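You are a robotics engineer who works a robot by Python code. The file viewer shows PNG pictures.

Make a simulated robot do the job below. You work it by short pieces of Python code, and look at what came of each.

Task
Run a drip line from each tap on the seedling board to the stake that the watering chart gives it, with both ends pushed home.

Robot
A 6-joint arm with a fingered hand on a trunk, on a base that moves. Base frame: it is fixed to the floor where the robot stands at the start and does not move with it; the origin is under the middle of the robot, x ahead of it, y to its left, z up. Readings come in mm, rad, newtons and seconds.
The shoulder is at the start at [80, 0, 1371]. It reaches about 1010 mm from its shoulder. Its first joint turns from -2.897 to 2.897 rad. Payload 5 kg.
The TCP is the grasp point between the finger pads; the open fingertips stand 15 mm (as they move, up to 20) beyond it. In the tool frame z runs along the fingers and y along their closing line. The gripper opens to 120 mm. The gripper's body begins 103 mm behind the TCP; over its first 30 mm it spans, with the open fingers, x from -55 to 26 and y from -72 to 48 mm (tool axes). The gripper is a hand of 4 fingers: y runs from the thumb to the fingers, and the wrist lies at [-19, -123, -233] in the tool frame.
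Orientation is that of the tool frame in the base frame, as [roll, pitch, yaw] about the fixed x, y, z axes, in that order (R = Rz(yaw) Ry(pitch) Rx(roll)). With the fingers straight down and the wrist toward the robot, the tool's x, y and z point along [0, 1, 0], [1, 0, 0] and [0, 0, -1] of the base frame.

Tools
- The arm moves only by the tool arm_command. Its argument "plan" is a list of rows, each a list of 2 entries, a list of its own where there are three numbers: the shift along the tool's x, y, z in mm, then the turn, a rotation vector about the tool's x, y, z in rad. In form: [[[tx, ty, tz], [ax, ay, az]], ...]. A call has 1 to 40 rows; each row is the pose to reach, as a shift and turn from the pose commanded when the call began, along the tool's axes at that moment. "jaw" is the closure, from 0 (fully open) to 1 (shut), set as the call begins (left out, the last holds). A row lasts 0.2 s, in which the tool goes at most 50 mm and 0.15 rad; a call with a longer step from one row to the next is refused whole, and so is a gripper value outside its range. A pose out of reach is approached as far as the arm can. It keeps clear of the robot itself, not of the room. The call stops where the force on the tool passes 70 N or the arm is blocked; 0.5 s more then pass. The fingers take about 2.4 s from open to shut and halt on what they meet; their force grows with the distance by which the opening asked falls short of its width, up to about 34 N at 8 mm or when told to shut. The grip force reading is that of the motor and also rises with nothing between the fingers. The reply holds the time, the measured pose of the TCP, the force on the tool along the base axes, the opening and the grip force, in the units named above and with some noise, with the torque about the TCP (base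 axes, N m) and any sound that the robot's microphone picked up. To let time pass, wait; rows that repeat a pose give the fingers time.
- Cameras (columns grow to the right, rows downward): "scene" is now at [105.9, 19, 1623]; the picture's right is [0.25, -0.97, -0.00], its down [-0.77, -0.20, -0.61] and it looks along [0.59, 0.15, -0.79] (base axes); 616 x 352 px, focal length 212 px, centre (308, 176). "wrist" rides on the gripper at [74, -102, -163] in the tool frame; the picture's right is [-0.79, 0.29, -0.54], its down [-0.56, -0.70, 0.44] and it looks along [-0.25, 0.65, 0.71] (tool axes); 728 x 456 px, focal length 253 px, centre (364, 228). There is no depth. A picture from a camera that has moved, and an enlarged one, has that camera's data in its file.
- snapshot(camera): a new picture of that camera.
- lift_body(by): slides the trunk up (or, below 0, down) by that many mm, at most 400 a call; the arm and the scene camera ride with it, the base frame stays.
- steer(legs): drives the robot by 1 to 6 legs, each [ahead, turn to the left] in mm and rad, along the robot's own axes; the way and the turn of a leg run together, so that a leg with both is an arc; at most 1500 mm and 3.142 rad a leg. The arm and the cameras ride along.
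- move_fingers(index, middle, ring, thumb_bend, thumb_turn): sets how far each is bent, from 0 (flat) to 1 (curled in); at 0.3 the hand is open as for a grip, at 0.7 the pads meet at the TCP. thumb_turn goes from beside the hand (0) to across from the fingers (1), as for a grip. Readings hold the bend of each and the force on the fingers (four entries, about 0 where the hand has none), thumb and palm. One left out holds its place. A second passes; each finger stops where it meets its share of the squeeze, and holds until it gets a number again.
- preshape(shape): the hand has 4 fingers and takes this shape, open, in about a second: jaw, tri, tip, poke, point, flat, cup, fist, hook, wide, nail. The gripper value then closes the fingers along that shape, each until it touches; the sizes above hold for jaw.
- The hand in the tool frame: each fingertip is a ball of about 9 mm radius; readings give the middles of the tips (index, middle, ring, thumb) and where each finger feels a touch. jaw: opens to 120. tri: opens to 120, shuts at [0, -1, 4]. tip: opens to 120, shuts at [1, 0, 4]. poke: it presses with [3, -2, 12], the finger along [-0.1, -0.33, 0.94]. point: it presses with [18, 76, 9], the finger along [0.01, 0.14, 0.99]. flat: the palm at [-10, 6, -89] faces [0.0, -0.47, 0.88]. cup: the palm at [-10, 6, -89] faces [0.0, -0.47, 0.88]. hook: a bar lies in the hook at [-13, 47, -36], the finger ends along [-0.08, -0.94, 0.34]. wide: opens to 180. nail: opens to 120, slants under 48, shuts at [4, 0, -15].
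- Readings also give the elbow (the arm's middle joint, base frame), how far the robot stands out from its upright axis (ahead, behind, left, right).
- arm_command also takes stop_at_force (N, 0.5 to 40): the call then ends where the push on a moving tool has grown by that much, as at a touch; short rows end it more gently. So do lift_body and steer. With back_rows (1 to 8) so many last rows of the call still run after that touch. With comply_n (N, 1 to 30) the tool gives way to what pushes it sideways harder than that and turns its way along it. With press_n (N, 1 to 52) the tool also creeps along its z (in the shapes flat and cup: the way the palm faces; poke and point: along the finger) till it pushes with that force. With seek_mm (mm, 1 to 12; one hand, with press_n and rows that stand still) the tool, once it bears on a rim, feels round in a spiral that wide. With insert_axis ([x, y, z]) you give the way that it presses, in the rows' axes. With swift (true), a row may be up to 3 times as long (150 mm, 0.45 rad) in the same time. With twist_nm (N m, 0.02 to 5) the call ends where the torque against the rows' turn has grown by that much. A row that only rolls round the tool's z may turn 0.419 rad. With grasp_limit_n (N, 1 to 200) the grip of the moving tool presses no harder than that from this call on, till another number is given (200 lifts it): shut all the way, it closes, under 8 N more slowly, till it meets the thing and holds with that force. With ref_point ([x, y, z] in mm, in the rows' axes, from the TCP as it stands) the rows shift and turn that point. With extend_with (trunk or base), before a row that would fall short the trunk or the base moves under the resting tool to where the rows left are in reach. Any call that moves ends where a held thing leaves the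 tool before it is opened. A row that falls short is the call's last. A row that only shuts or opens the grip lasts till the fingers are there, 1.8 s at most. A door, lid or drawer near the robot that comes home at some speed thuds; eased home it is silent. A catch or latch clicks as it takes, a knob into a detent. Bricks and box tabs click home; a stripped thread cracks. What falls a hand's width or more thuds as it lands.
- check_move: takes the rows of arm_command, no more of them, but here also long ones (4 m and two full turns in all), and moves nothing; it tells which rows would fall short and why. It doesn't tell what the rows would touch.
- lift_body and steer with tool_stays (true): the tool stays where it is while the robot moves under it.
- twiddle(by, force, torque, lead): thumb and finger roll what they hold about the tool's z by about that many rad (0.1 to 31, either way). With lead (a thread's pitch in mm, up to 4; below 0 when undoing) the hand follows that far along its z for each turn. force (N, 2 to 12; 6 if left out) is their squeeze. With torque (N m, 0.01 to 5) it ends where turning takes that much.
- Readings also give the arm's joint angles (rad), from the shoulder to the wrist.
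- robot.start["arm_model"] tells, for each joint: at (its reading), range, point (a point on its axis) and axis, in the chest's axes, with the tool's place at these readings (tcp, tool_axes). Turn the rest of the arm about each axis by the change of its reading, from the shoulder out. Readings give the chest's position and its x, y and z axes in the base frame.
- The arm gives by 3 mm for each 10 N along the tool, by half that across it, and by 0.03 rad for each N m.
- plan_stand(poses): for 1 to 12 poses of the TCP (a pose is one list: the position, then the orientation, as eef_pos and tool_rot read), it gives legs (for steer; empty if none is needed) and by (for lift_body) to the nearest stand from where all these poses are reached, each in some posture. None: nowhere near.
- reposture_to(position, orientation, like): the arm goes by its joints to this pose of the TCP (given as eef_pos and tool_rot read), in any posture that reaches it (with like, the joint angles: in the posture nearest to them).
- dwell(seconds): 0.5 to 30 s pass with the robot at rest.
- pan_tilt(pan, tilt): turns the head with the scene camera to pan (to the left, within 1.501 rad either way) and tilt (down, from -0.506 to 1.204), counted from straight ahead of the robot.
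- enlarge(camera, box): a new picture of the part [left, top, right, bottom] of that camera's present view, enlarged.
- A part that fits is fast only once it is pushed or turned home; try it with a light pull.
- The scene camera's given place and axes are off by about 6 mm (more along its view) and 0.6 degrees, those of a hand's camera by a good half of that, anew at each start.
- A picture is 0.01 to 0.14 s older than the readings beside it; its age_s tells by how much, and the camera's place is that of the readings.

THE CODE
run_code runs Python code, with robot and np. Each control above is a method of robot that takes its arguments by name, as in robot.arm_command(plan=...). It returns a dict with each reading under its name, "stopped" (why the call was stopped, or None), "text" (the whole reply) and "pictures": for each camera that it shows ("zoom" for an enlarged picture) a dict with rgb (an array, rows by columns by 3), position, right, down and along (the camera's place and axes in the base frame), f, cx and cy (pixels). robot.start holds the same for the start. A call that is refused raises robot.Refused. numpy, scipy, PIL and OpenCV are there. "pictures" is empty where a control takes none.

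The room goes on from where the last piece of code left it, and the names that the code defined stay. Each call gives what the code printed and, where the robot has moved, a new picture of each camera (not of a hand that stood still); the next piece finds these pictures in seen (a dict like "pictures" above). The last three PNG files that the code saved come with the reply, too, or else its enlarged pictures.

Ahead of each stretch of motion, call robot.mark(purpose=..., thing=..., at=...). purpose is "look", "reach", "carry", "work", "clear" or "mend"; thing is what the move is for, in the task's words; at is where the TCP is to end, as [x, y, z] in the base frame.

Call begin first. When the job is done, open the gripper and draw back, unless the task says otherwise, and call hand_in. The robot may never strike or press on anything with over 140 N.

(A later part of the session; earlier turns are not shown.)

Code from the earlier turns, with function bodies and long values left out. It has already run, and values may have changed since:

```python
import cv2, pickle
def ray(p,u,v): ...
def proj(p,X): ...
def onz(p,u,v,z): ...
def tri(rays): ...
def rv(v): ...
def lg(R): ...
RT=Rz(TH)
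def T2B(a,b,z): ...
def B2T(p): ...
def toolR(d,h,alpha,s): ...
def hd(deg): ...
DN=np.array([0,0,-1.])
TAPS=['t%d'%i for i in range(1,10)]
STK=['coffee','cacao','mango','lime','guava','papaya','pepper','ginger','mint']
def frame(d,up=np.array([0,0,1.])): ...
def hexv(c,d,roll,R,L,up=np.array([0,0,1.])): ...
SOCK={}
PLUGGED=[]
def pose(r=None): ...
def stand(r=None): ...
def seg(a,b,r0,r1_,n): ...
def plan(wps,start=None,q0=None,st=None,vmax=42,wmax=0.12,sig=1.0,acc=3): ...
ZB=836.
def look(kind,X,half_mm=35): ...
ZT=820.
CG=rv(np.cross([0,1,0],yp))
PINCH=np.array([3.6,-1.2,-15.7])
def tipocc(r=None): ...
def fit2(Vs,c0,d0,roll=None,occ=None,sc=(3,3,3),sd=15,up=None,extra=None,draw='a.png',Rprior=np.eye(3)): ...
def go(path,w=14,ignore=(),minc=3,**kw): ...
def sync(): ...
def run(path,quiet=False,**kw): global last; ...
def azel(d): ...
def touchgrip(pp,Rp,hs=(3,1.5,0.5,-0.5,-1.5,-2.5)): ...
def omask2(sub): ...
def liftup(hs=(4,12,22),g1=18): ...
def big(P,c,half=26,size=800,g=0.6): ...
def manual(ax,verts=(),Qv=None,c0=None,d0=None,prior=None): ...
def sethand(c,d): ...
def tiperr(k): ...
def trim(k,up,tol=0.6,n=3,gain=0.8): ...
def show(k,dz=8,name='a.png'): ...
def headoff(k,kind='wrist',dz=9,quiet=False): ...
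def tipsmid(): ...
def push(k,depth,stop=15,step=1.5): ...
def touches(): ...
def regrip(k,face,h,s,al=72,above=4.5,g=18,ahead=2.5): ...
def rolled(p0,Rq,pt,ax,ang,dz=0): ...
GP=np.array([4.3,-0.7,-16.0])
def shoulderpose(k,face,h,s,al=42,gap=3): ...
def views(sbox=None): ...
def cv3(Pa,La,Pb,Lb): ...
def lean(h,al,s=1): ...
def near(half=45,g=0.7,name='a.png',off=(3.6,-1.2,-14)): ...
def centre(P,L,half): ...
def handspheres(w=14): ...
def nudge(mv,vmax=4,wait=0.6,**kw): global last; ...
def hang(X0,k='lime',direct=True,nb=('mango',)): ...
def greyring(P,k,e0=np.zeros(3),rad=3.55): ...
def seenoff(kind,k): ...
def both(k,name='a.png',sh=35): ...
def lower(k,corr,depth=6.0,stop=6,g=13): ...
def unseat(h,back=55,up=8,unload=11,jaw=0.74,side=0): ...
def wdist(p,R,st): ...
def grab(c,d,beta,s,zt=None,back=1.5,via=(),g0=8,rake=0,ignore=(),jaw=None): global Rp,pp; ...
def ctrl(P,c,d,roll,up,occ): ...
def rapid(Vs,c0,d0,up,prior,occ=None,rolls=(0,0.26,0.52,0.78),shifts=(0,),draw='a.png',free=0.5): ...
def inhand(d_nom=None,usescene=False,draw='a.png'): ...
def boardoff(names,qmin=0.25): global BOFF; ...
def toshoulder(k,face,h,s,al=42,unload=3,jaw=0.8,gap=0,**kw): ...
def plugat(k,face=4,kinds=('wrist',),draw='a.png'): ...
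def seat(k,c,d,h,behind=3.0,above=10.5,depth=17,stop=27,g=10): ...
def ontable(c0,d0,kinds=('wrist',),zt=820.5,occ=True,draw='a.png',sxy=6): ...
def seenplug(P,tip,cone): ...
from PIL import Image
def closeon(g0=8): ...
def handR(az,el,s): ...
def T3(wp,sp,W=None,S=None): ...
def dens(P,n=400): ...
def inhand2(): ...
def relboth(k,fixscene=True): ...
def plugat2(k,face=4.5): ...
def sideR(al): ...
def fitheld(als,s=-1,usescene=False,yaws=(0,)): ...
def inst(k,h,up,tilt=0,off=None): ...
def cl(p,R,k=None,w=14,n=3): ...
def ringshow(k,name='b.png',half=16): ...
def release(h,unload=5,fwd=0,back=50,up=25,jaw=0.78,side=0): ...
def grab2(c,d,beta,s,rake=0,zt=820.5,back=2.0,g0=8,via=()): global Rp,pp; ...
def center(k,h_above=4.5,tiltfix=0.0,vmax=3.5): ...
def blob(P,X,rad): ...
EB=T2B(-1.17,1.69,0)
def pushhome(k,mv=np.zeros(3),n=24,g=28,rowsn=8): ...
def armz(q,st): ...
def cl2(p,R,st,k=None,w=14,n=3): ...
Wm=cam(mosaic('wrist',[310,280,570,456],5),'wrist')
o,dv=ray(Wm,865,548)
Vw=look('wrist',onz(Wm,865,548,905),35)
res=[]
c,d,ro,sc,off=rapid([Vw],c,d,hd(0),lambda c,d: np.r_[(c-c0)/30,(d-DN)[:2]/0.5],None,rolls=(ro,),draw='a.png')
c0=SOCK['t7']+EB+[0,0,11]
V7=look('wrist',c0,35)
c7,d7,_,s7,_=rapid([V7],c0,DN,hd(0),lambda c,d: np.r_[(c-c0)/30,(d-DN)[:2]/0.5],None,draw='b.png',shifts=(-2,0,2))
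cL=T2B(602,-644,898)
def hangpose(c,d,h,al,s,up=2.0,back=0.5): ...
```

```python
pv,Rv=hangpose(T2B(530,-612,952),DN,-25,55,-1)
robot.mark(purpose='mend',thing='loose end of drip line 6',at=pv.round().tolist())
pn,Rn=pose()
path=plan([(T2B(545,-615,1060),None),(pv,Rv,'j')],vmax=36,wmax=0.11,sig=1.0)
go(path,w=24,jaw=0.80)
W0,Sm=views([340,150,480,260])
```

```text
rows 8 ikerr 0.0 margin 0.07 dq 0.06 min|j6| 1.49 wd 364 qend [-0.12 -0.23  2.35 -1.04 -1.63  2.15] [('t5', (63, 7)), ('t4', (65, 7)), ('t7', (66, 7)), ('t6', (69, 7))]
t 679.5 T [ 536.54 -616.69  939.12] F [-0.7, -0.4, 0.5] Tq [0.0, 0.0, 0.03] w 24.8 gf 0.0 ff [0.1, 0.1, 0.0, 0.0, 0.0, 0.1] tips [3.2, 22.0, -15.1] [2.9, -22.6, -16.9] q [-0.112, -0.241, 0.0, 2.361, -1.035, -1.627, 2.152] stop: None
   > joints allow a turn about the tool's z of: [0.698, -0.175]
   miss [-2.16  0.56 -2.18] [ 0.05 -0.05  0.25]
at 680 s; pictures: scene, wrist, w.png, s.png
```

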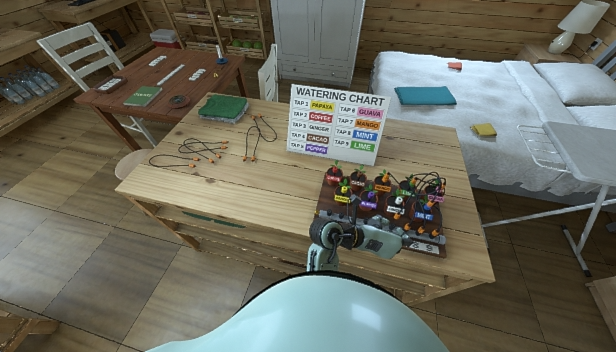

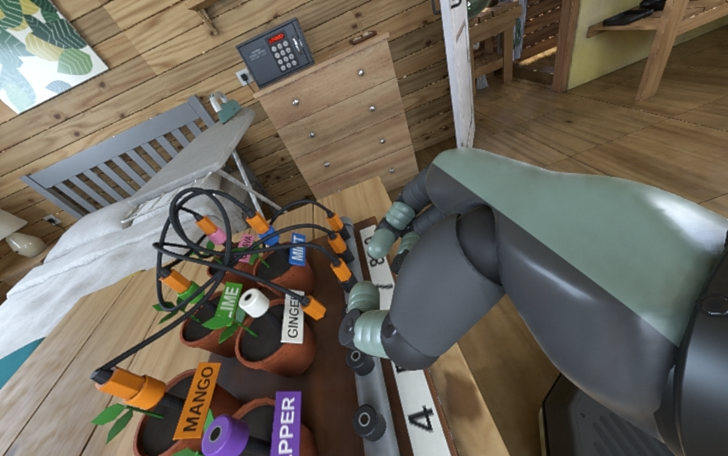

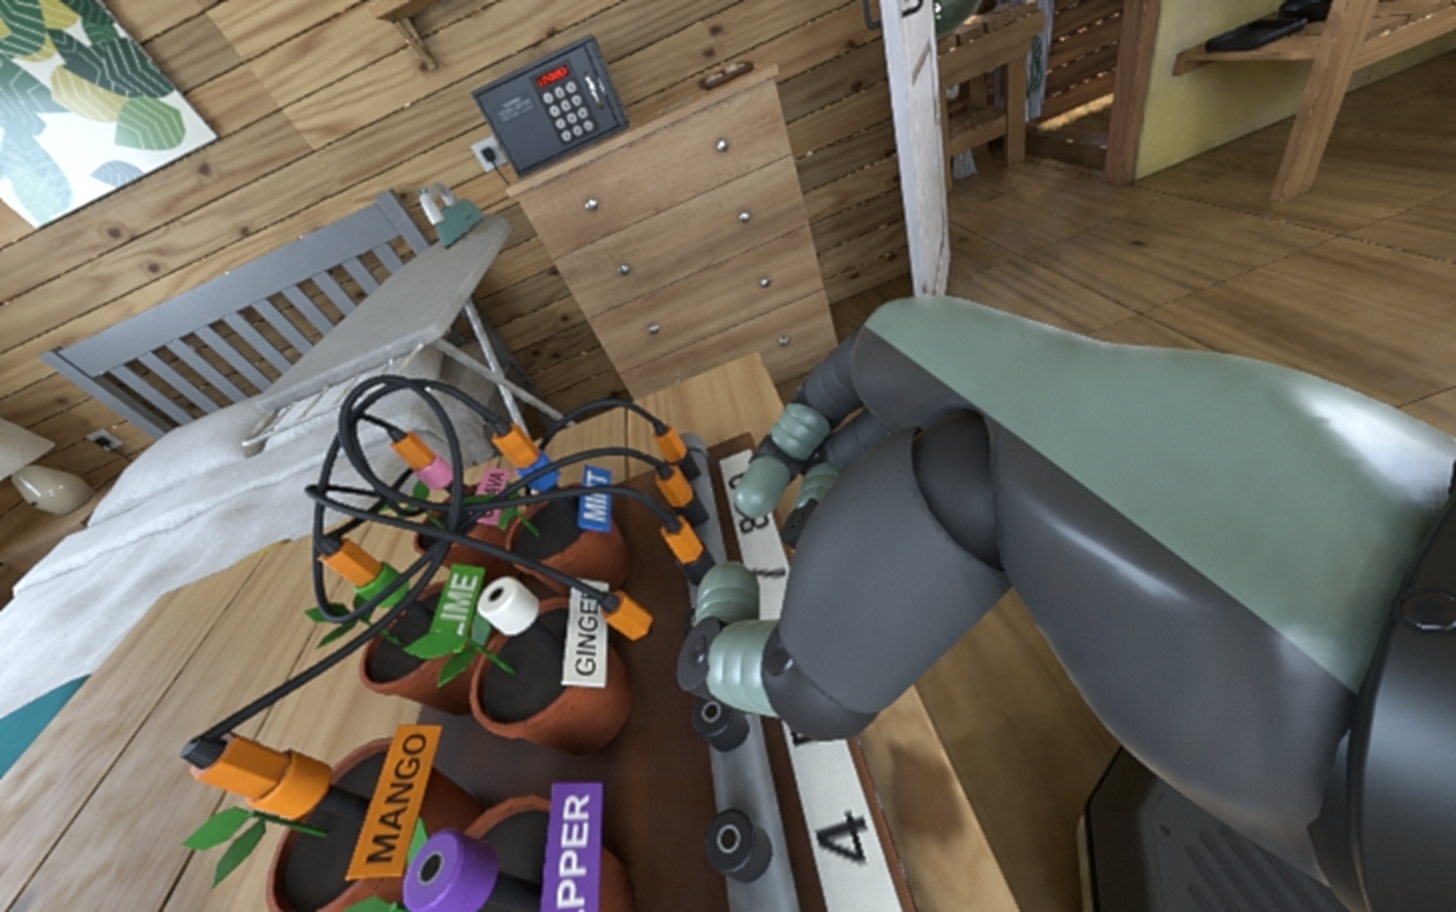

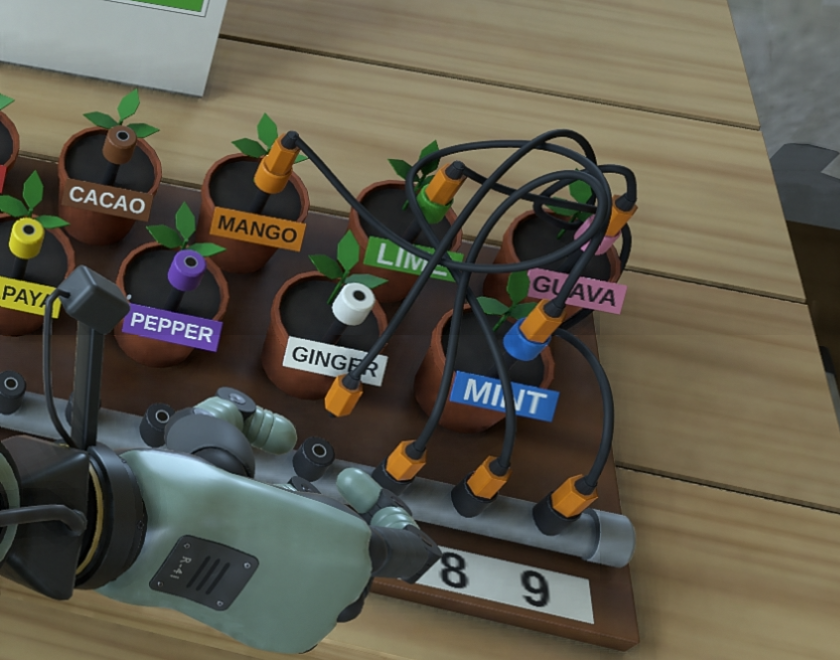

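```python
def fitfree(c0,d0,name='a.png',kinds=('wrist','scene'),free=1.0,occ=True,sd=0.5):
    Vs=[look(k,c0,30 if k=='wrist' else 40) for k in kinds]
    c,d,ro,cost,off=fit2(Vs,c0,d0,None,tipocc() if occ else None,sc=(15,15,15),sd=25,draw=None)
    c1=c.copy();c,d,ro,sc,off=rapid(Vs,c,d,frame(d)[1],lambda c,d: np.r_[(c-c1)/10,(d-d0)/sd],tipocc() if occ else None,draw=name,free=free)
    print('plug',B2T(c),np.round(azel(d),1),'score %.2f'%sc,off);return c,d,Vs
X=T3((629,616),(342,398));print(X)
X7=T3((682,540),(405,461));print(X7)
cL,dL,Vs=fitfree(X[0] if isinstance(X,tuple) else X,DN)
c7,d7,_=fitfree(SOCK['t7']+EB+[0,0,11],DN,'b.png');print(B2T(c7-SOCK['t7']-EB-[0,0,11]))
```

```text
(array([ 795.64, -388.72,  887.2 ]), [0.3067069185111942, 0.30670691851123477])
(array([ 775.5 , -432.26,  891.16]), [0.26286120907177846, 0.26286120907164506])
plug [ 601.77 -643.85  893.61] [172.7 -78.8] score 0.83 [2.89 0.95]
plug [ 568.03 -678.32  894.28] [ 92.8 -89.7] score 0.81 [2.82 1.01]
[-0.21  3.11  1.  ]
at 680 s; pictures: a.png, b.png
```

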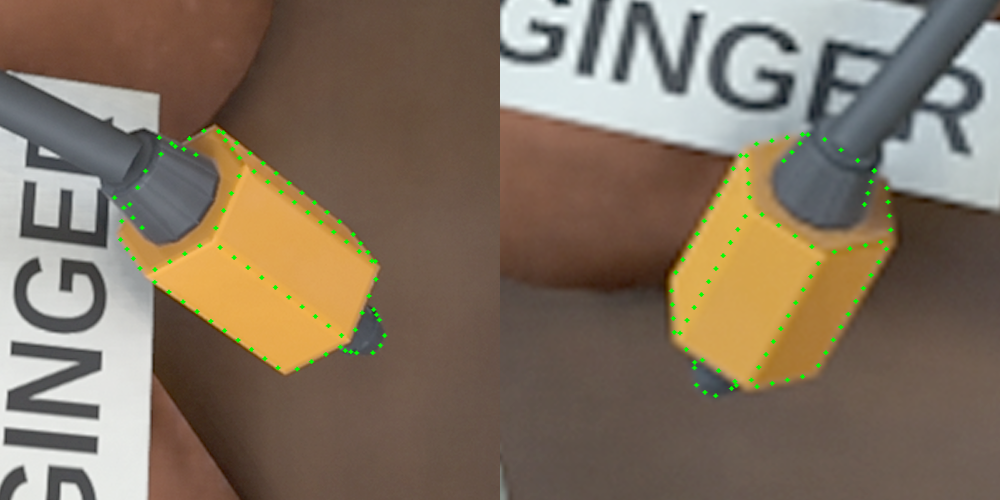

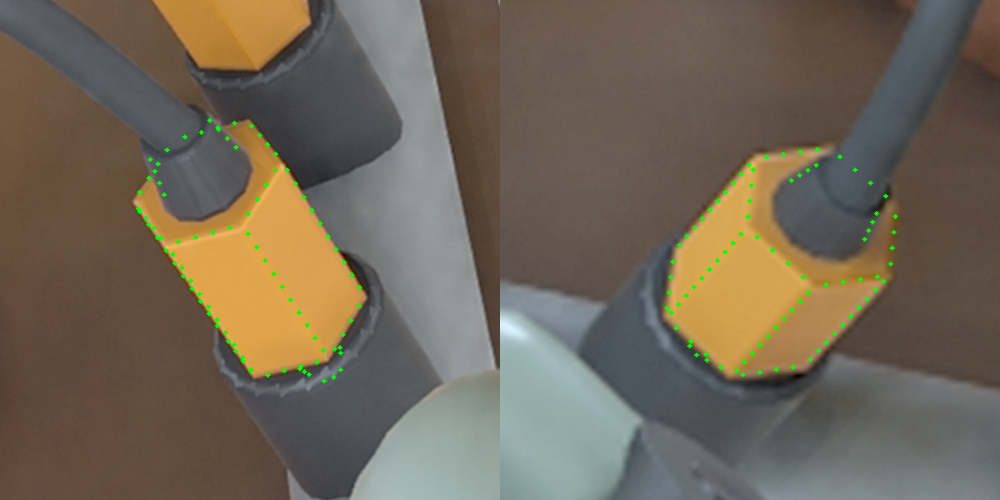

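```python
bias=T2B(-0.2,3.1,1.0)-T2B(0,0,0)
for wp,sp in [((570,583),(387,356)),((607,582),(381,386)),((607,686),(283,366)),((563,686),(288,336)),((498,597),(358,296))]:
    X,r=T3(wp,sp);print(B2T(X).round(1),np.round(r,1))
# cords from two views
def curve3(wpts,spts,n=12):
    Wp=np.array(wpts,float)/2-0.25;U=np.r_[0,np.cumsum(np.linalg.norm(np.diff(Wp,axis=0),axis=1))];t=np.linspace(0,U[-1],400);Wd=np.stack([np.interp(t,U,Wp[:,i]) for i in range(2)],1)
    out=[]
    for sp in spts:
        rs=ray(Sm,*sp);best=min(((tri([ray(W0,*w),rs])) for w in Wd),key=lambda r:r[1][0]);out.append(best[0])
    return np.array(out)
C7=curve3([(672,520),(660,503),(635,492),(600,488),(550,493),(500,503),(450,510),(410,505)],[(420,446),(438,420),(450,380),(457,330),(463,285)])
print(B2T(C7[0]).round(),[B2T(x).round() for x in C7])
C6=curve3([(605,602),(550,575),(490,550),(430,532),(370,518),(320,503)],[(357,375),(380,340),(410,302),(445,255),(480,200)])
print([B2T(x).round() for x in C6])
```

```text
[ 628.8 -668.6  903.6] [0.7 0.7]
[ 612.  -667.5  895.7] [0.3 0.3]
[ 613.5 -612.3  891.2] [0.4 0.4]
[ 627.6 -611.5  903.7] [0.1 0.1]
[ 639.8 -639.6  941.3] [0. 0.]
[ 568. -682.  913.] [array([ 568., -682.,  913.]), array([ 576., -685.,  931.]), array([ 596., -688.,  942.]), array([ 625., -690.,  949.]), array([ 653., -693.,  954.])]
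[array([ 612., -652.,  902.]), array([ 626., -658.,  922.]), array([ 647., -671.,  936.]), array([ 675., -686.,  949.]), array([ 709., -702.,  964.])]
at 680 s; pictures: none, as the robot has not moved
```

```python
def segd(X,A,B):
    v=B-A;t=np.clip((X-A)@v/(v@v),0,1);return np.linalg.norm(X-A-t[:,None]*v,axis=1)
def fine(p,R,w=22,cords=()):
    S=handspheres(w);X=p+S[:,:3]@R.T;r=S[:,3];T=X@RT;a,b,z=T.T;out={}
    def cyl(c,R_,z1,z0=0):
        q=np.stack([np.hypot(a-c[0],b-c[1])-R_,np.maximum(z-z1,z0-z)],1);return np.linalg.norm(np.maximum(q,0),axis=1)+np.minimum(q.max(1),0)-r
    def box(a0,a1,b0,b1,z0,z1):
        q=np.stack([np.maximum(a0-a,a-a1),np.maximum(b0-b,b-b1),np.maximum(z0-z,z-z1)],1);return np.linalg.norm(np.maximum(q,0),axis=1)+np.minimum(q.max(1),0)-r
    out['pipe']=box(557,581,-805,-362,0,862);out['board']=box(518,776,-828,-358,0,ZB);out['table']=box(472,1260,-980,505,0,ZT)
    for k in TAPS+STK:
        c=B2T(SOCK[k]+EB);v=cyl(c,10.3 if k in STK else 9.3,c[2],c[2]-20 if k in STK else 0)
        if k in STK: v=np.minimum(v,cyl(c,5,c[2]))
        if k in PLUGGED: v=np.minimum(v,np.minimum(cyl(c,8.4,c[2]+22,c[2]),cyl(c,4.5,c[2]+32,c[2])))
        out[k]=v
        if k in STK:
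            u=np.clip(((a-(c[0]-25))*16+(z-893)*10.5)/(16**2+10.5**2),0,1);db=np.maximum(np.abs(b-c[1])-28,0)
            out['label '+k]=np.sqrt((a-(c[0]-25)-16*u)**2+(z-893-10.5*u)**2+db**2)-0.8-r;out['pot '+k]=cyl(c+[14,0,0],36,892)
    for n,C in cords: out[n]=np.min([segd(X,C[i],C[i+1]) for i in range(len(C)-1)],0)-2.3-r
    return {k:(v.min(),int(v.argmin())) for k,v in out.items()}
def top(o,n=4,skip=()): return [(k,round(float(v[0]),1),v[1]) for k,v in sorted(o.items(),key=lambda t:t[1][0]) if k not in skip][:n]
res=[]
for s_ in (-1,1):
 for al in (20,28,36,44,52):
  for h in (15,8,0,-8,-15):
   for ro in (-24,-16,-8,0,8,16,24):
    for up in (4,):
        R=rv(hd(h)*np.radians(ro))@toolR(DN,hd(h),np.radians(al),s_)@CG.T;p=cL-dL*up-hd(h)*1.0-R@GP
        o=fine(p,R,21,[('c7',C7)]);res.append((min(v[0] for v in o.values()),s_,al,h,ro,top(o)))
for r in sorted(res,key=lambda t:-t[0])[:16]: print(r)
print()
for r in sorted([r for r in res if r[1]==-1 and abs(r[4])<=8],key=lambda t:-t[0])[:10]: print(r)
```

```text
(np.float64(0.34916709182335204), -1, 28, -8, -24, [('label ginger', 0.3, 10), ('c7', 0.5, 4), ('t7', 2.4, 24), ('pot ginger', 2.5, 23)])
(np.float64(0.13399492165412852), -1, 20, -8, -24, [('label ginger', 0.1, 11), ('c7', 0.8, 5), ('pot ginger', 3.3, 23), ('label pepper', 3.8, 15)])
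(np.float64(-0.1655842628786104), -1, 36, -8, -24, [('c7', -0.2, 4), ('t7', 0.1, 24), ('label ginger', 0.3, 10), ('pot ginger', 1.8, 23)])
(np.float64(-0.9817831336191585), 1, 36, 0, 16, [('label ginger', -1.0, 10), ('ginger', -0.4, 32), ('c7', 0.9, 17), ('t8', 2.5, 17)])
(np.float64(-1.549608811708623), -1, 28, 0, -24, [('c7', -1.5, 5), ('t7', 0.5, 32), ('label ginger', 2.6, 10), ('pot ginger', 3.8, 23)])
(np.float64(-1.551317580726728), -1, 20, 0, -24, [('c7', -1.6, 5), ('label ginger', 2.6, 10), ('t7', 3.1, 24), ('pot ginger', 4.6, 23)])
(np.float64(-1.6113531565558779), -1, 44, -15, -24, [('label ginger', -1.6, 10), ('t6', -0.9, 38), ('t7', -0.6, 24), ('pot ginger', 0.1, 23)])
(np.float64(-1.671572701895434), 1, 44, 0, 16, [('label ginger', -1.7, 21), ('t7', 0.1, 17), ('c7', 1.1, 17), ('t8', 1.9, 15)])
(np.float64(-1.7343304669464672), -1, 36, -15, -24, [('label ginger', -1.7, 11), ('pot ginger', 0.7, 23), ('c7', 1.7, 4), ('t7', 2.0, 24)])
(np.float64(-1.9132096121790774), 1, 52, 0, 8, [('t7', -1.9, 17), ('c7', -1.0, 17), ('label ginger', -0.2, 10), ('t8', 4.1, 15)])
(np.float64(-1.9675999365879218), -1, 28, -15, -24, [('label ginger', -2.0, 11), ('label pepper', 0.4, 15), ('pot ginger', 1.4, 23), ('c7', 1.9, 4)])
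(np.float64(-2.047257753466848), 1, 52, 0, 16, [('t7', -2.0, 17), ('label ginger', -1.6, 21), ('c7', 1.2, 17), ('t8', 1.8, 15)])
(np.float64(-2.2127734494980995), -1, 20, -15, -24, [('label ginger', -2.2, 11), ('label pepper', -0.5, 15), ('c7', 2.0, 4), ('pot ginger', 2.4, 23)])
(np.float64(-2.2691267761554634), 1, 44, 0, 8, [('c7', -2.3, 17), ('label ginger', -1.4, 21), ('t7', 0.6, 17), ('pot ginger', 5.2, 21)])
(np.float64(-2.5855344918732506), 1, 36, 0, 24, [('ginger', -2.6, 32), ('t8', -2.6, 17), ('label ginger', -0.7, 10), ('c7', 1.7, 39)])
(np.float64(-2.6062401886746427), 1, 52, 8, 8, [('label ginger', -2.6, 10), ('c7', 1.2, 17), ('t7', 1.7, 17), ('t8', 1.9, 17)])

(np.float64(-4.524607943265963), -1, 36, -15, 8, [('t7', -4.5, 4), ('c7', -3.3, 7), ('label ginger', -1.5, 23), ('pot ginger', 2.0, 23)])
(np.float64(-5.097214069941496), -1, 20, -15, 0, [('c7', -5.1, 7), ('label ginger', -4.1, 11), ('t7', -3.7, 24), ('pot ginger', 1.7, 23)])
(np.float64(-5.534477361596286), -1, 36, -15, 0, [('c7', -5.5, 5), ('label ginger', -4.4, 11), ('t7', -4.0, 24), ('pot ginger', 0.6, 23)])
(np.float64(-5.570130584324514), -1, 28, -15, 8, [('c7', -5.6, 7), ('t7', -4.5, 24), ('label ginger', -2.2, 23), ('pot ginger', 1.5, 23)])
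(np.float64(-5.584271563126192), -1, 28, -15, 0, [('c7', -5.6, 5), ('label ginger', -4.2, 11), ('t7', -4.0, 24), ('pot ginger', 0.9, 23)])
(np.float64(-5.6618957494670274), -1, 20, -15, 8, [('c7', -5.7, 7), ('t7', -5.4, 25), ('label ginger', -1.9, 23), ('pot ginger', 1.7, 23)])
(np.float64(-6.133212686139355), -1, 28, -8, 0, [('t7', -6.1, 24), ('c7', -5.8, 7), ('label ginger', -1.3, 11), ('pot ginger', 2.4, 23)])
(np.float64(-6.347630316566679), -1, 36, -8, 0, [('t7', -6.3, 24), ('c7', -5.5, 7), ('label ginger', -2.2, 23), ('pot ginger', 2.0, 23)])
(np.float64(-6.4724299960545695), -1, 44, -8, 0, [('t7', -6.5, 25), ('c7', -3.8, 7), ('label ginger', -1.5, 11), ('t6', 0.5, 38)])
(np.float64(-6.516453965484633), -1, 52, -8, -8, [('t7', -6.5, 24), ('t6', -6.3, 38), ('c7', -6.2, 5), ('label ginger', -2.6, 11)])
at 680 s; pictures: none, as the robot has not moved
```

```python
res=[]
for al in (24,30,36,42,48):
  for h in (4,0,-4,-8,-12,-16):
   for ro in (-20,-15,-10,-5):
    for up in (4,6):
     for bk in (1.0,2.0):
        R=rv(hd(h)*np.radians(ro))@toolR(DN,hd(h),np.radians(al),-1)@CG.T;p=cL-dL*up-hd(h)*bk-R@GP+hd(h+90)*0.8
        o=fine(p,R,20,[('c7',C7)]);res.append((min(v[0]+(4 if k=='c7' else 0) for k,v in o.items()),al,h,ro,up,bk,top(o)))
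for ro in (-20,-15,-10,-5):
    for r in sorted([r for r in res if r[3]==ro],key=lambda t:-t[0])[:5]: print(round(r[0],1),r[1:])
print(handspheres(20)[[4,5,7,10,11,23,24,25]])
```

```text
0.6 (24, -4, -20, 4, 2.0, [('c7', -3.4, 5), ('t7', 1.4, 24), ('label ginger', 1.6, 11), ('pot ginger', 4.6, 23)])
0.6 (30, -4, -20, 6, 2.0, [('c7', -1.8, 4), ('t7', 0.6, 24), ('label ginger', 0.6, 11), ('pot ginger', 3.6, 23)])
0.6 (24, 0, -20, 6, 2.0, [('c7', -3.4, 5), ('t7', 1.3, 24), ('label ginger', 2.3, 23), ('pot ginger', 4.9, 23)])
0.5 (24, -4, -20, 6, 2.0, [('c7', -2.0, 5), ('label ginger', 0.5, 11), ('t7', 1.8, 24), ('pot ginger', 4.2, 23)])
0.3 (30, -4, -20, 4, 1.0, [('c7', -3.6, 5), ('t7', 0.3, 24), ('label ginger', 0.8, 11), ('pot ginger', 3.0, 23)])
-1.9 (30, -8, -15, 4, 2.0, [('c7', -5.9, 5), ('t7', -1.7, 24), ('label ginger', -1.2, 11), ('pot ginger', 3.2, 23)])
-1.9 (30, -4, -15, 6, 2.0, [('c7', -5.9, 5), ('t7', -0.9, 24), ('label ginger', 0.1, 11), ('pot ginger', 3.6, 23)])
-2.0 (30, -8, -15, 6, 2.0, [('c7', -4.4, 5), ('label ginger', -2.0, 11), ('t7', -0.3, 24), ('pot ginger', 2.8, 23)])
-2.0 (24, -8, -15, 6, 2.0, [('c7', -4.9, 5), ('label ginger', -2.0, 11), ('t7', 1.2, 24), ('pot ginger', 3.4, 23)])
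-2.4 (36, -8, -15, 6, 2.0, [('c7', -4.2, 5), ('t7', -2.4, 24), ('label ginger', -1.9, 11), ('pot ginger', 2.3, 23)])
-3.4 (30, -8, -10, 6, 2.0, [('c7', -7.4, 5), ('t7', -2.6, 24), ('label ginger', -1.9, 11), ('pot ginger', 2.8, 23)])
-3.8 (36, -12, -10, 4, 2.0, [('c7', -7.6, 5), ('label ginger', -3.8, 11), ('t7', -3.6, 24), ('pot ginger', 1.9, 23)])
-3.8 (30, -12, -10, 4, 2.0, [('c7', -7.8, 5), ('label ginger', -3.8, 11), ('t7', -2.5, 24), ('pot ginger', 2.4, 23)])
-3.9 (30, -8, -10, 6, 1.0, [('c7', -7.9, 5), ('label ginger', -2.9, 11), ('t7', -2.4, 24), ('pot ginger', 1.8, 23)])
-4.0 (30, -12, -10, 6, 2.0, [('c7', -6.3, 5), ('label ginger', -4.0, 11), ('t7', -1.6, 24), ('pot ginger', 2.0, 23)])
-3.0 (24, -4, -5, 6, 1.0, [('c7', -7.0, 5), ('t7', -3.0, 24), ('label ginger', -0.9, 23), ('pot ginger', 3.3, 23)])
-3.2 (24, 0, -5, 6, 1.0, [('c7', -6.1, 5), ('t7', -3.2, 32), ('label ginger', -0.1, 23), ('pot ginger', 4.3, 23)])
-3.4 (24, 0, -5, 6, 2.0, [('c7', -6.1, 5), ('t7', -3.4, 24), ('label ginger', 0.9, 23), ('pot ginger', 5.3, 23)])
-3.5 (24, -4, -5, 6, 2.0, [('c7', -6.9, 5), ('t7', -3.5, 24), ('label ginger', 0.0, 23), ('pot ginger', 4.3, 23)])
-3.6 (24, -8, -5, 6, 2.0, [('c7', -7.6, 5), ('t7', -3.0, 24), ('label ginger', -1.1, 11), ('pot ginger', 3.4, 23)])
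[[  8.    43.5  -38.25  10.5 ]
 [ 10.    54.   -48.    11.  ]
 [ 10.67  49.33 -60.33  12.33]
 [  2.   -19.   -16.5    9.5 ]
 [  2.   -30.5  -18.25  10.25]
 [  9.   -13.5   -7.5    1.5 ]
 [-12.    30.   -30.6   11.  ]
 [-12.    34.   -47.07  11.67]]
at 680 s; pictures: none, as the robot has not moved
```

```python
SHAPE='tip';GT=np.array([1,0,4.])
res=[]
for al in (30,36,42,48,54,60):
  for h in (4,0,-4,-8,-12,-16,-20,-25,-30):
   for ro in (-10,-5,0):
    for up in (2,4):
     for bk in (1.0,):
        R=rv(hd(h)*np.radians(ro))@toolR(DN,hd(h),np.radians(al),-1);p=cL-dL*up-hd(h)*bk-R@GT+hd(h+90)*0.0
        o=fine(p,R,23,[('c7',C7)]);res.append((min(v[0]+(3 if k=='c7' else 0) for k,v in o.items()),al,h,ro,up,bk,top(o)))
for ro in (-10,-5,0):
    for r in sorted([r for r in res if r[3]==ro],key=lambda t:-t[0])[:6]: print(round(r[0],1),r[1:])
SHAPE='nail'
```

```text
0.4 (30, -4, -10, 2, 1.0, [('c7', -2.1, 4), ('label ginger', 0.4, 10), ('t7', 2.8, 20), ('pot ginger', 6.3, 10)])
0.3 (36, -4, -10, 2, 1.0, [('c7', -2.7, 4), ('t7', 0.4, 20), ('label ginger', 0.4, 10), ('pot ginger', 6.3, 10)])
0.2 (30, 0, -10, 4, 1.0, [('c7', -2.8, 4), ('label ginger', 1.4, 10), ('t7', 3.3, 20), ('pot ginger', 7.3, 10)])
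-0.0 (30, -4, -10, 4, 1.0, [('c7', -2.8, 4), ('label ginger', -0.0, 10), ('t7', 4.3, 20), ('pot ginger', 6.0, 10)])
-0.2 (30, 0, -10, 2, 1.0, [('c7', -3.2, 5), ('t7', 1.7, 20), ('label ginger', 1.8, 10), ('pot ginger', 7.7, 10)])
-0.3 (36, -4, -10, 4, 1.0, [('c7', -3.3, 4), ('label ginger', -0.1, 10), ('t7', 1.6, 20), ('pot ginger', 6.0, 10)])
-1.2 (30, -8, -5, 4, 1.0, [('c7', -3.9, 4), ('label ginger', -1.2, 10), ('t7', 2.3, 20), ('pot ginger', 5.0, 10)])
-1.3 (36, -8, -5, 4, 1.0, [('c7', -4.2, 4), ('label ginger', -1.3, 10), ('t7', 0.4, 20), ('pot ginger', 4.9, 10)])
-1.5 (36, -8, -5, 2, 1.0, [('c7', -4.5, 5), ('label ginger', -1.2, 10), ('t7', -0.4, 20), ('pot ginger', 5.0, 10)])
-1.8 (30, -8, -5, 2, 1.0, [('c7', -4.8, 5), ('label ginger', -1.1, 10), ('t7', 1.0, 20), ('pot ginger', 5.1, 10)])
-1.8 (36, -4, -5, 4, 1.0, [('c7', -4.8, 5), ('t7', -1.6, 20), ('label ginger', 0.1, 10), ('pot ginger', 6.3, 10)])
-2.0 (42, -8, -5, 2, 1.0, [('c7', -5.0, 4), ('label ginger', -1.2, 10), ('t7', -0.9, 20), ('pot ginger', 5.0, 10)])
-2.7 (36, -12, 0, 4, 1.0, [('c7', -5.7, 4), ('label ginger', -2.0, 10), ('t7', 0.2, 20), ('pot ginger', 4.1, 10)])
-2.8 (30, -12, 0, 4, 1.0, [('c7', -5.8, 5), ('label ginger', -1.9, 10), ('t7', 0.9, 20), ('pot ginger', 4.2, 10)])
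-3.1 (30, -16, 0, 4, 1.0, [('c7', -5.2, 4), ('label ginger', -3.1, 10), ('t7', 2.8, 2), ('pot ginger', 2.9, 10)])
-3.2 (36, -16, 0, 4, 1.0, [('c7', -6.0, 4), ('label ginger', -3.2, 10), ('t7', 0.9, 4), ('pot ginger', 2.8, 10)])
-3.4 (42, -16, 0, 4, 1.0, [('c7', -6.4, 4), ('label ginger', -3.3, 10), ('t7', -1.4, 4), ('pot ginger', 2.7, 10)])
-3.6 (48, -16, 0, 4, 1.0, [('c7', -6.4, 4), ('t7', -3.6, 4), ('label ginger', -3.4, 10), ('pot ginger', 2.6, 10)])
at 680 s; pictures: none, as the robot has not moved
```

```python
def tippose(c,d,h,al,ro,up=2,bk=1.5,s=-1):
    R=rv(hd(h)*np.radians(ro))@toolR(DN,hd(h),np.radians(al),s);return c-d*up-hd(h)*bk-R@GT,R
last=robot.preshape(shape='tip');sync();SHAPE='tip';print(last['fingertips'],last['finger forces'])
pg,Rg=tippose(cL,dL,-4,33,-10)
ppre=pg-Rg[:,2]*26-hd(0)*8
robot.mark(purpose='mend',thing='loose end of drip line 6',at=pg.round().tolist())
pn,Rn=pose()
path=plan([((pn+ppre)/2+[0,0,22]-hd(0)*12,None),(ppre,Rg,'j')],vmax=9,wmax=0.055,sig=0.8)
for i,(p,R) in enumerate(path): print(i,B2T(p).round(),top(fine(p,R,max(24,120-10*(i+0)),[('c7',C7),('c6',C6)]),2))
```

```text
[[0.6, 64.5, 4.2], [-11.3, -4.0, -55.3], [-32.6, -8.9, -65.9], [0.5, -68.0, 3.3]] [0.0, 0.1, 0.0, 0.1, 0.0, 0.0]
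0 [ 538. -618.  941.] [('pepper', 47.3, 10), ('t4', 47.3, 10)]
1 [ 540. -621.  945.] [('t7', 47.0, 0), ('c7', 49.0, 0)]
2 [ 544. -626.  948.] [('t7', 43.4, 0), ('c7', 44.1, 0)]
3 [ 547. -628.  948.] [('c7', 38.0, 0), ('t7', 38.5, 0)]
4 [ 551. -630.  945.] [('c7', 31.2, 0), ('t7', 32.3, 0)]
5 [ 554. -631.  941.] [('c7', 24.7, 0), ('t7', 26.2, 0)]
6 [ 558. -632.  938.] [('c7', 19.0, 0), ('t7', 20.7, 0)]
7 [ 562. -633.  934.] [('c7', 14.8, 0), ('t7', 16.3, 0)]
8 [ 565. -635.  931.] [('c7', 12.7, 0), ('t7', 13.3, 0)]
9 [ 569. -636.  927.] [('c7', 11.7, 1), ('t7', 12.3, 0)]
10 [ 572. -637.  923.] [('c7', 9.4, 2), ('t7', 11.9, 0)]
11 [ 575. -638.  921.] [('c7', 6.0, 2), ('t7', 10.3, 1)]
12 [ 576. -638.  920.] [('c7', 4.4, 2), ('t7', 9.4, 1)]
at 681 s; pictures: scene, wrist
```

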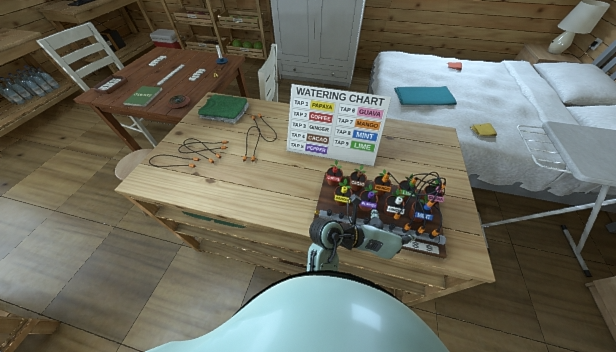

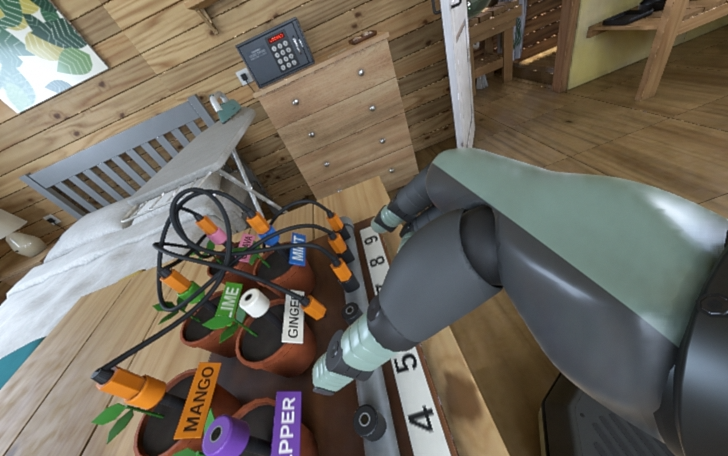

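```python
run(path+[path[-1]],jaw=0.81)
cL2,dL2,Vs=fitfree(cL,dL)
p,R=pose();print('in tool',R.T@(cL2-p),'tips',last['fingertips'][0],last['fingertips'][3])
W0,Sm=views([360,170,450,250])
```

```text
t 683.7 T [ 576.24 -639.06  919.28] F [0.9, -0.1, -0.1] Tq [0.02, -0.01, 0.0] w 20.6 gf 0.1 ff [0.0, 0.0, 0.0, 0.1, 0.0, 0.1] tips [0.8, 20.3, 5.0] [0.1, -21.4, 2.9] q [0.108, -0.129, 0.0, 2.335, -0.761, -1.524, 1.429] stop: None
   > joints allow a turn about the tool's z of: [0.524, -0.524]
   miss [ 0.42 -0.72 -0.53] [-0.19 -0.29  0.05]
plug [ 601.82 -643.66  896.33] [177.5 -79.7] score 0.44 [-0.59 -0.59]
in tool [ 8.97 -1.32 33.47] tips [0.8, 20.3, 5.0] [0.1, -21.4, 2.9]
at 684 s; pictures: scene, wrist, a.png, w.png, s.png
```

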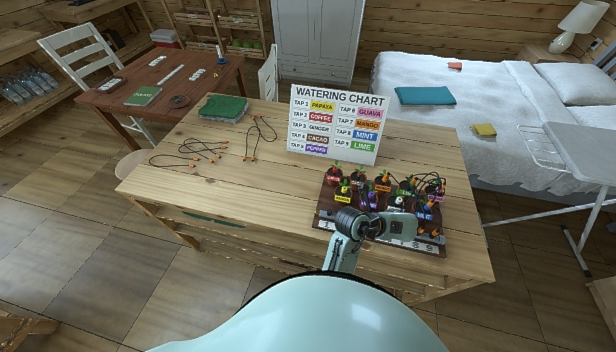

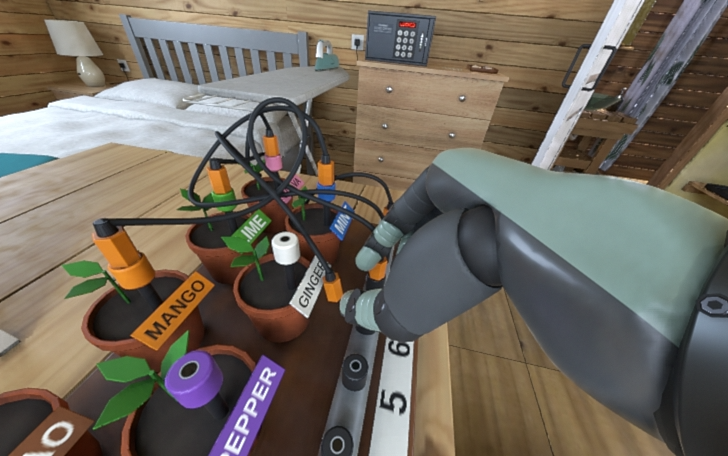

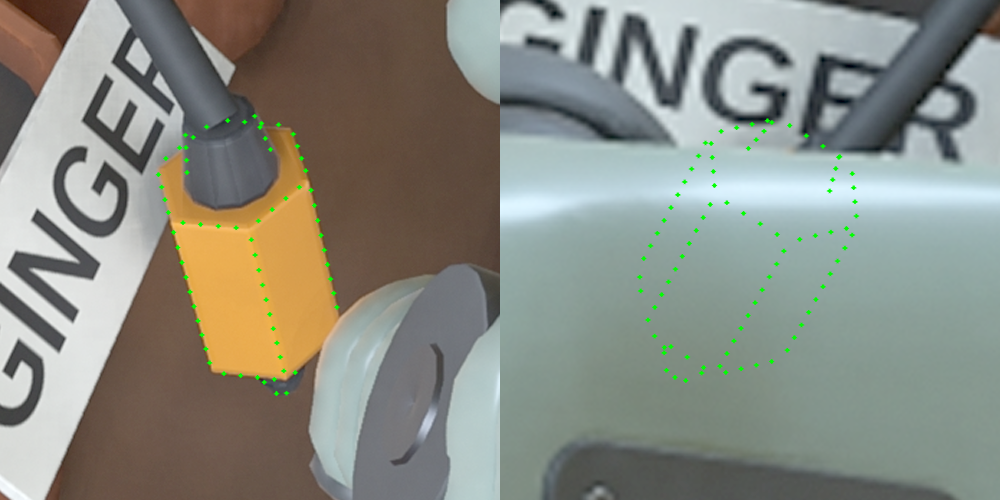

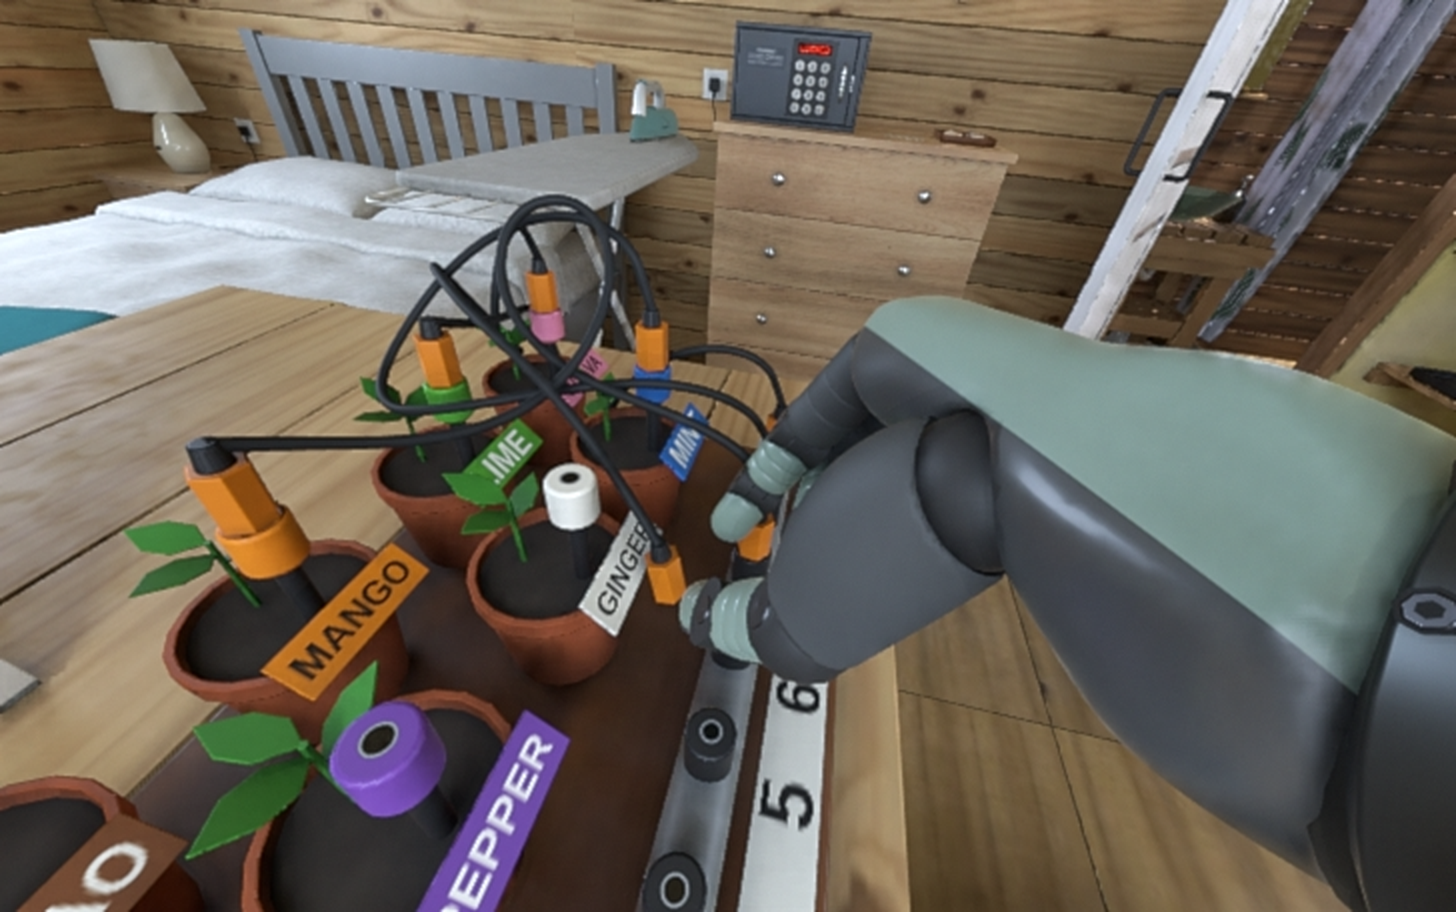

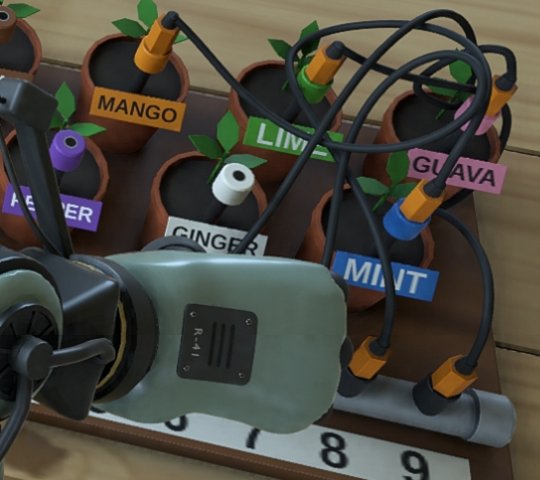

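```python
cL=T2B(601.8,-644.5,894.5)
pg,Rg=tippose(cL,dL2,-4,33,-10,up=1.5,bk=1.0)
pn,Rn=pose()
path=plan([(pg-Rg[:,2]*8-hd(0)*2,Rg),(pg,Rg)],vmax=6,wmax=0.05,sig=0.5)
run(path+[path[-1]],stop_at_force=6)
p,R=pose();print(B2T(tipsmid()),B2T(p+R@GT))
Q=big(look('wrist',cL,35),cL,32,800,0.6);Image.fromarray(Q['show']).save('a.png')
```

```text
t 685.6 T [ 599.44 -643.76  898.98] F [-0.1, 0.3, 0.9] Tq [-0.05, 0.01, -0.01] w 25.3 gf 0.0 ff [0.1, 0.1, 0.0, 0.0, 0.1, 0.0] tips [1.8, 20.3, 3.5] [0.1, -21.4, 2.9] q [0.12, -0.099, 0.0, 2.243, -0.752, -1.477, 1.466] stop: None
   > joints allow a turn about the tool's z of: [0.698, -0.698]
   miss [ 1.35 -0.02  0.24] [ 0.18  0.1  -0.04]
[ 601.99 -643.77  896.75] [ 602.42 -644.45  896.21]
at 686 s; pictures: scene, wrist, a.png
```

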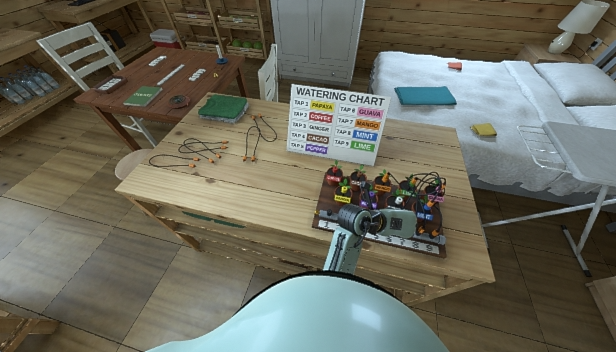

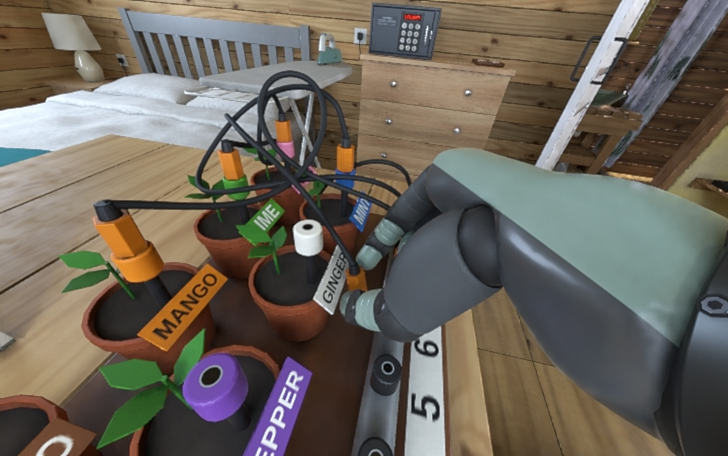

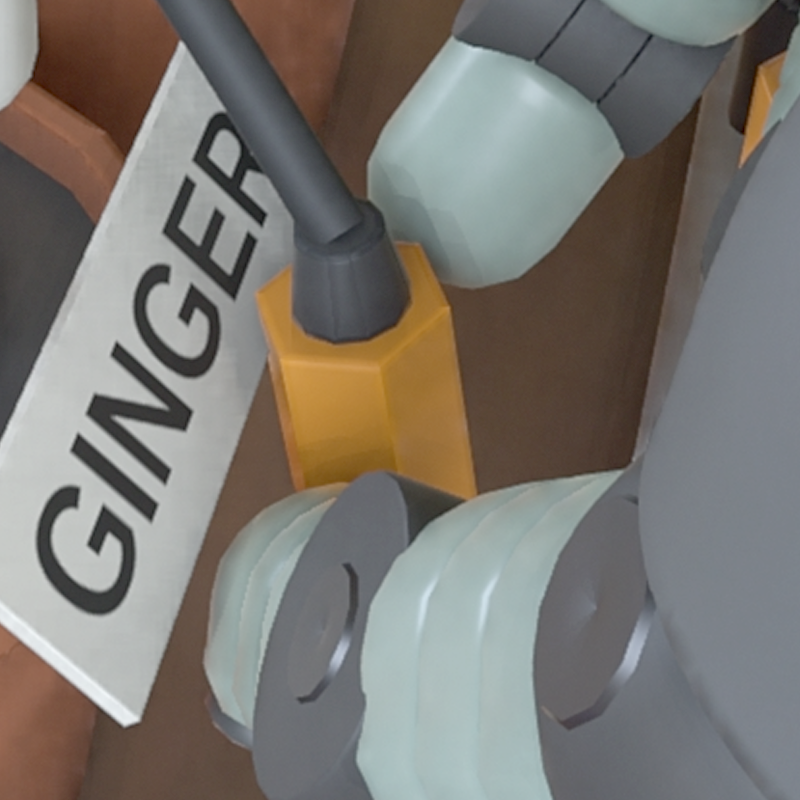

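```python
p0,Rq=pose()
run([(p0,Rq)]*4,jaw=1.0,grasp_limit_n=12);touches()
Q=big(look('wrist',cL,35),cL,32,800,0.6);Image.fromarray(Q['show']).save('a.png')
```

```text
t 687.6 T [ 596.44 -644.09  899.93] F [-4.8, -2.4, 0.9] Tq [0.0, 0.02, -0.01] w 7.2 gf 12.6 ff [9.6, 0.0, 0.1, 0.0, 9.7, 0.0] tips [2.1, 9.9, 4.6] [-3.1, -9.8, 1.6] q [0.119, -0.099, 0.0, 2.244, -0.756, -1.484, 1.466] stop: None
   > mean force: [-2.74, -0.77, 0.9]
   > touch: [[3.5, 5.8, 4.8], -, -, [0.7, -4.1, 4.9]]
   > joints allow a turn about the tool's z of: [0.698, -0.698]
   miss [-3.01 -0.33  0.95] [-0.1   0.23 -0.27]
   touch offsets [ 1.4 -4.1  0.2] [3.8 5.7 3.3]
at 688 s; pictures: scene, wrist, a.png
```

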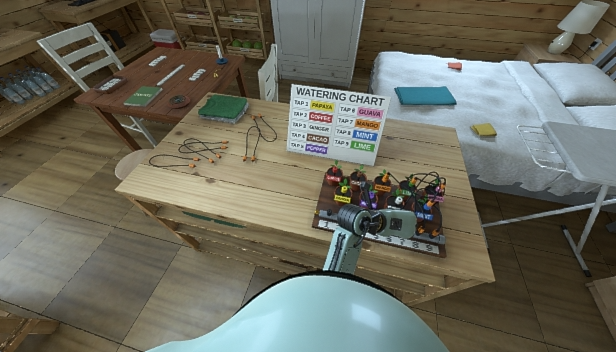

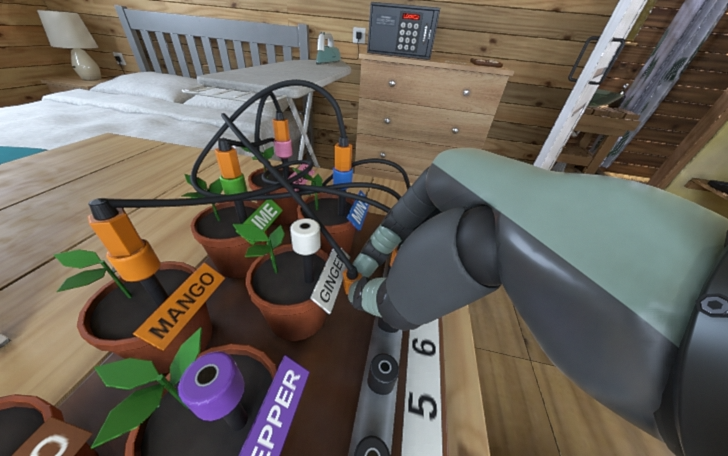

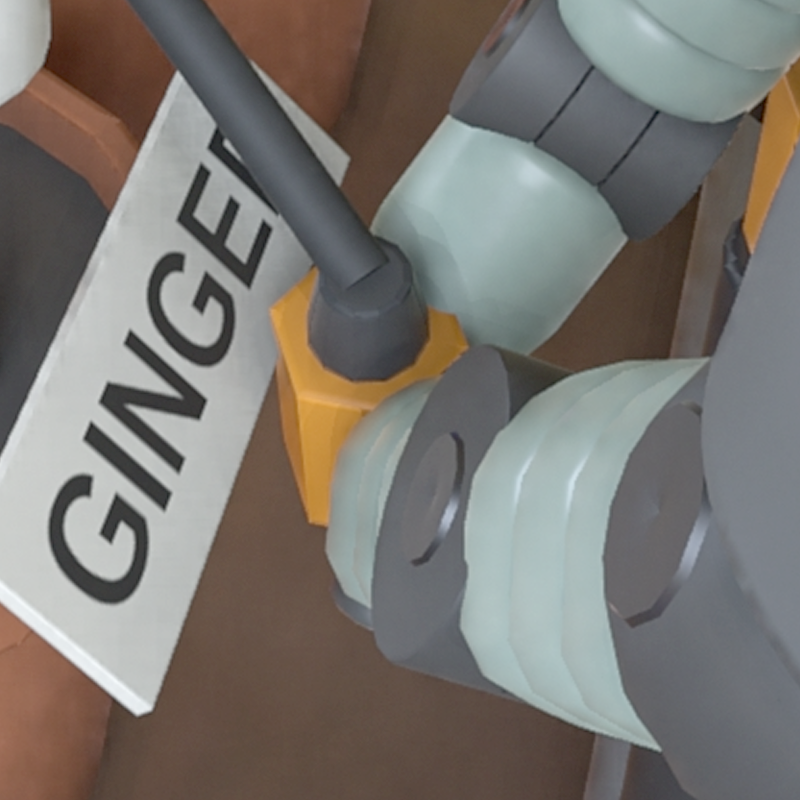

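```python
def corners(c,d,ro,up): 
    V=np.array(hexv(c,d,ro,8.4,0,up));return sorted(np.round([azel(v-c)[0] for v in V]))
c1=cL.copy();c,d,ro,sc,off=rapid(Vs[:1],cL,dL2,hd(0),lambda c,d: np.r_[(c-c1)/1.5,(d-dL2)/0.3],None,draw=None);print('before',B2T(c),azel(d),sc,corners(c,d,ro,hd(0)))
V=look('wrist',cL,30);p,R=pose();ix,th=np.array(last['fingertips'][0]),np.array(last['fingertips'][3])
S=np.array(seg(th,th+[0,-16,-16],9.6,10.5,5)+seg(ix,ix+[1.5,16,-16],9.2,9.5,4)+seg(th+[0,-16,-16],(3,-52,-47),11.5,14,5));occ=np.c_[p+S[:,:3]@R.T,S[:,3]]
c,d,ro,sc,off=rapid([V],cL,dL2,hd(0),lambda c,d: np.r_[(c-c1)/3,(d-dL2)/0.3],occ,shifts=(-2,0,2),draw='a.png');print('now',B2T(c),azel(d),sc,corners(c,d,ro,hd(0)))
print('tips',B2T(p+R@ix),B2T(p+R@th),'touch',B2T(p+R@[3.5,5.8,4.8]),B2T(p+R@[0.7,-4.1,4.9]))
Q=big(V,cL,30,800,0.6);im=Q['show'].copy()
for t in (ix,th):
    X=p+R@t;u=proj(Q,X);cv2.circle(im,(int(u[0]),int(u[1])),int(9*Q['f']/((X-Q['position'])@Q['along'])),(255,0,0),1)
Image.fromarray(im).save('b.png')
```

```text
code52:8: RuntimeWarning: invalid value encountered in arcsin
  def azel(d): t=B2T(d);return np.degrees(np.arctan2(t[1],t[0])).round(1),np.degrees(np.arcsin(t[2])).round(1)
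before [ 602.07 -644.39  895.31] (np.float64(174.6), np.float64(-79.6)) 0.7789218932205868 [np.float64(-179.0), np.float64(-179.0), np.float64(-119.0), np.float64(-119.0), np.float64(-60.0), np.float64(-60.0), np.float64(1.0), np.float64(1.0), np.float64(61.0), np.float64(61.0), np.float64(120.0), np.float64(120.0)]
now [ 603.6  -644.12  894.8 ] (np.float64(-158.5), np.float64(-81.7)) 0.6016058709909639 [np.float64(-127.0), np.float64(-127.0), np.float64(-67.0), np.float64(-67.0), np.float64(-7.0), np.float64(-7.0), np.float64(53.0), np.float64(53.0), np.float64(113.0), np.float64(113.0), np.float64(173.0), np.float64(173.0)]
tips [ 599.92 -654.6   898.92] [ 595.38 -634.85  895.28] touch [ 601.51 -650.57  898.8 ] [ 599.92 -640.94  895.54]
at 688 s; pictures: a.png, b.png
```

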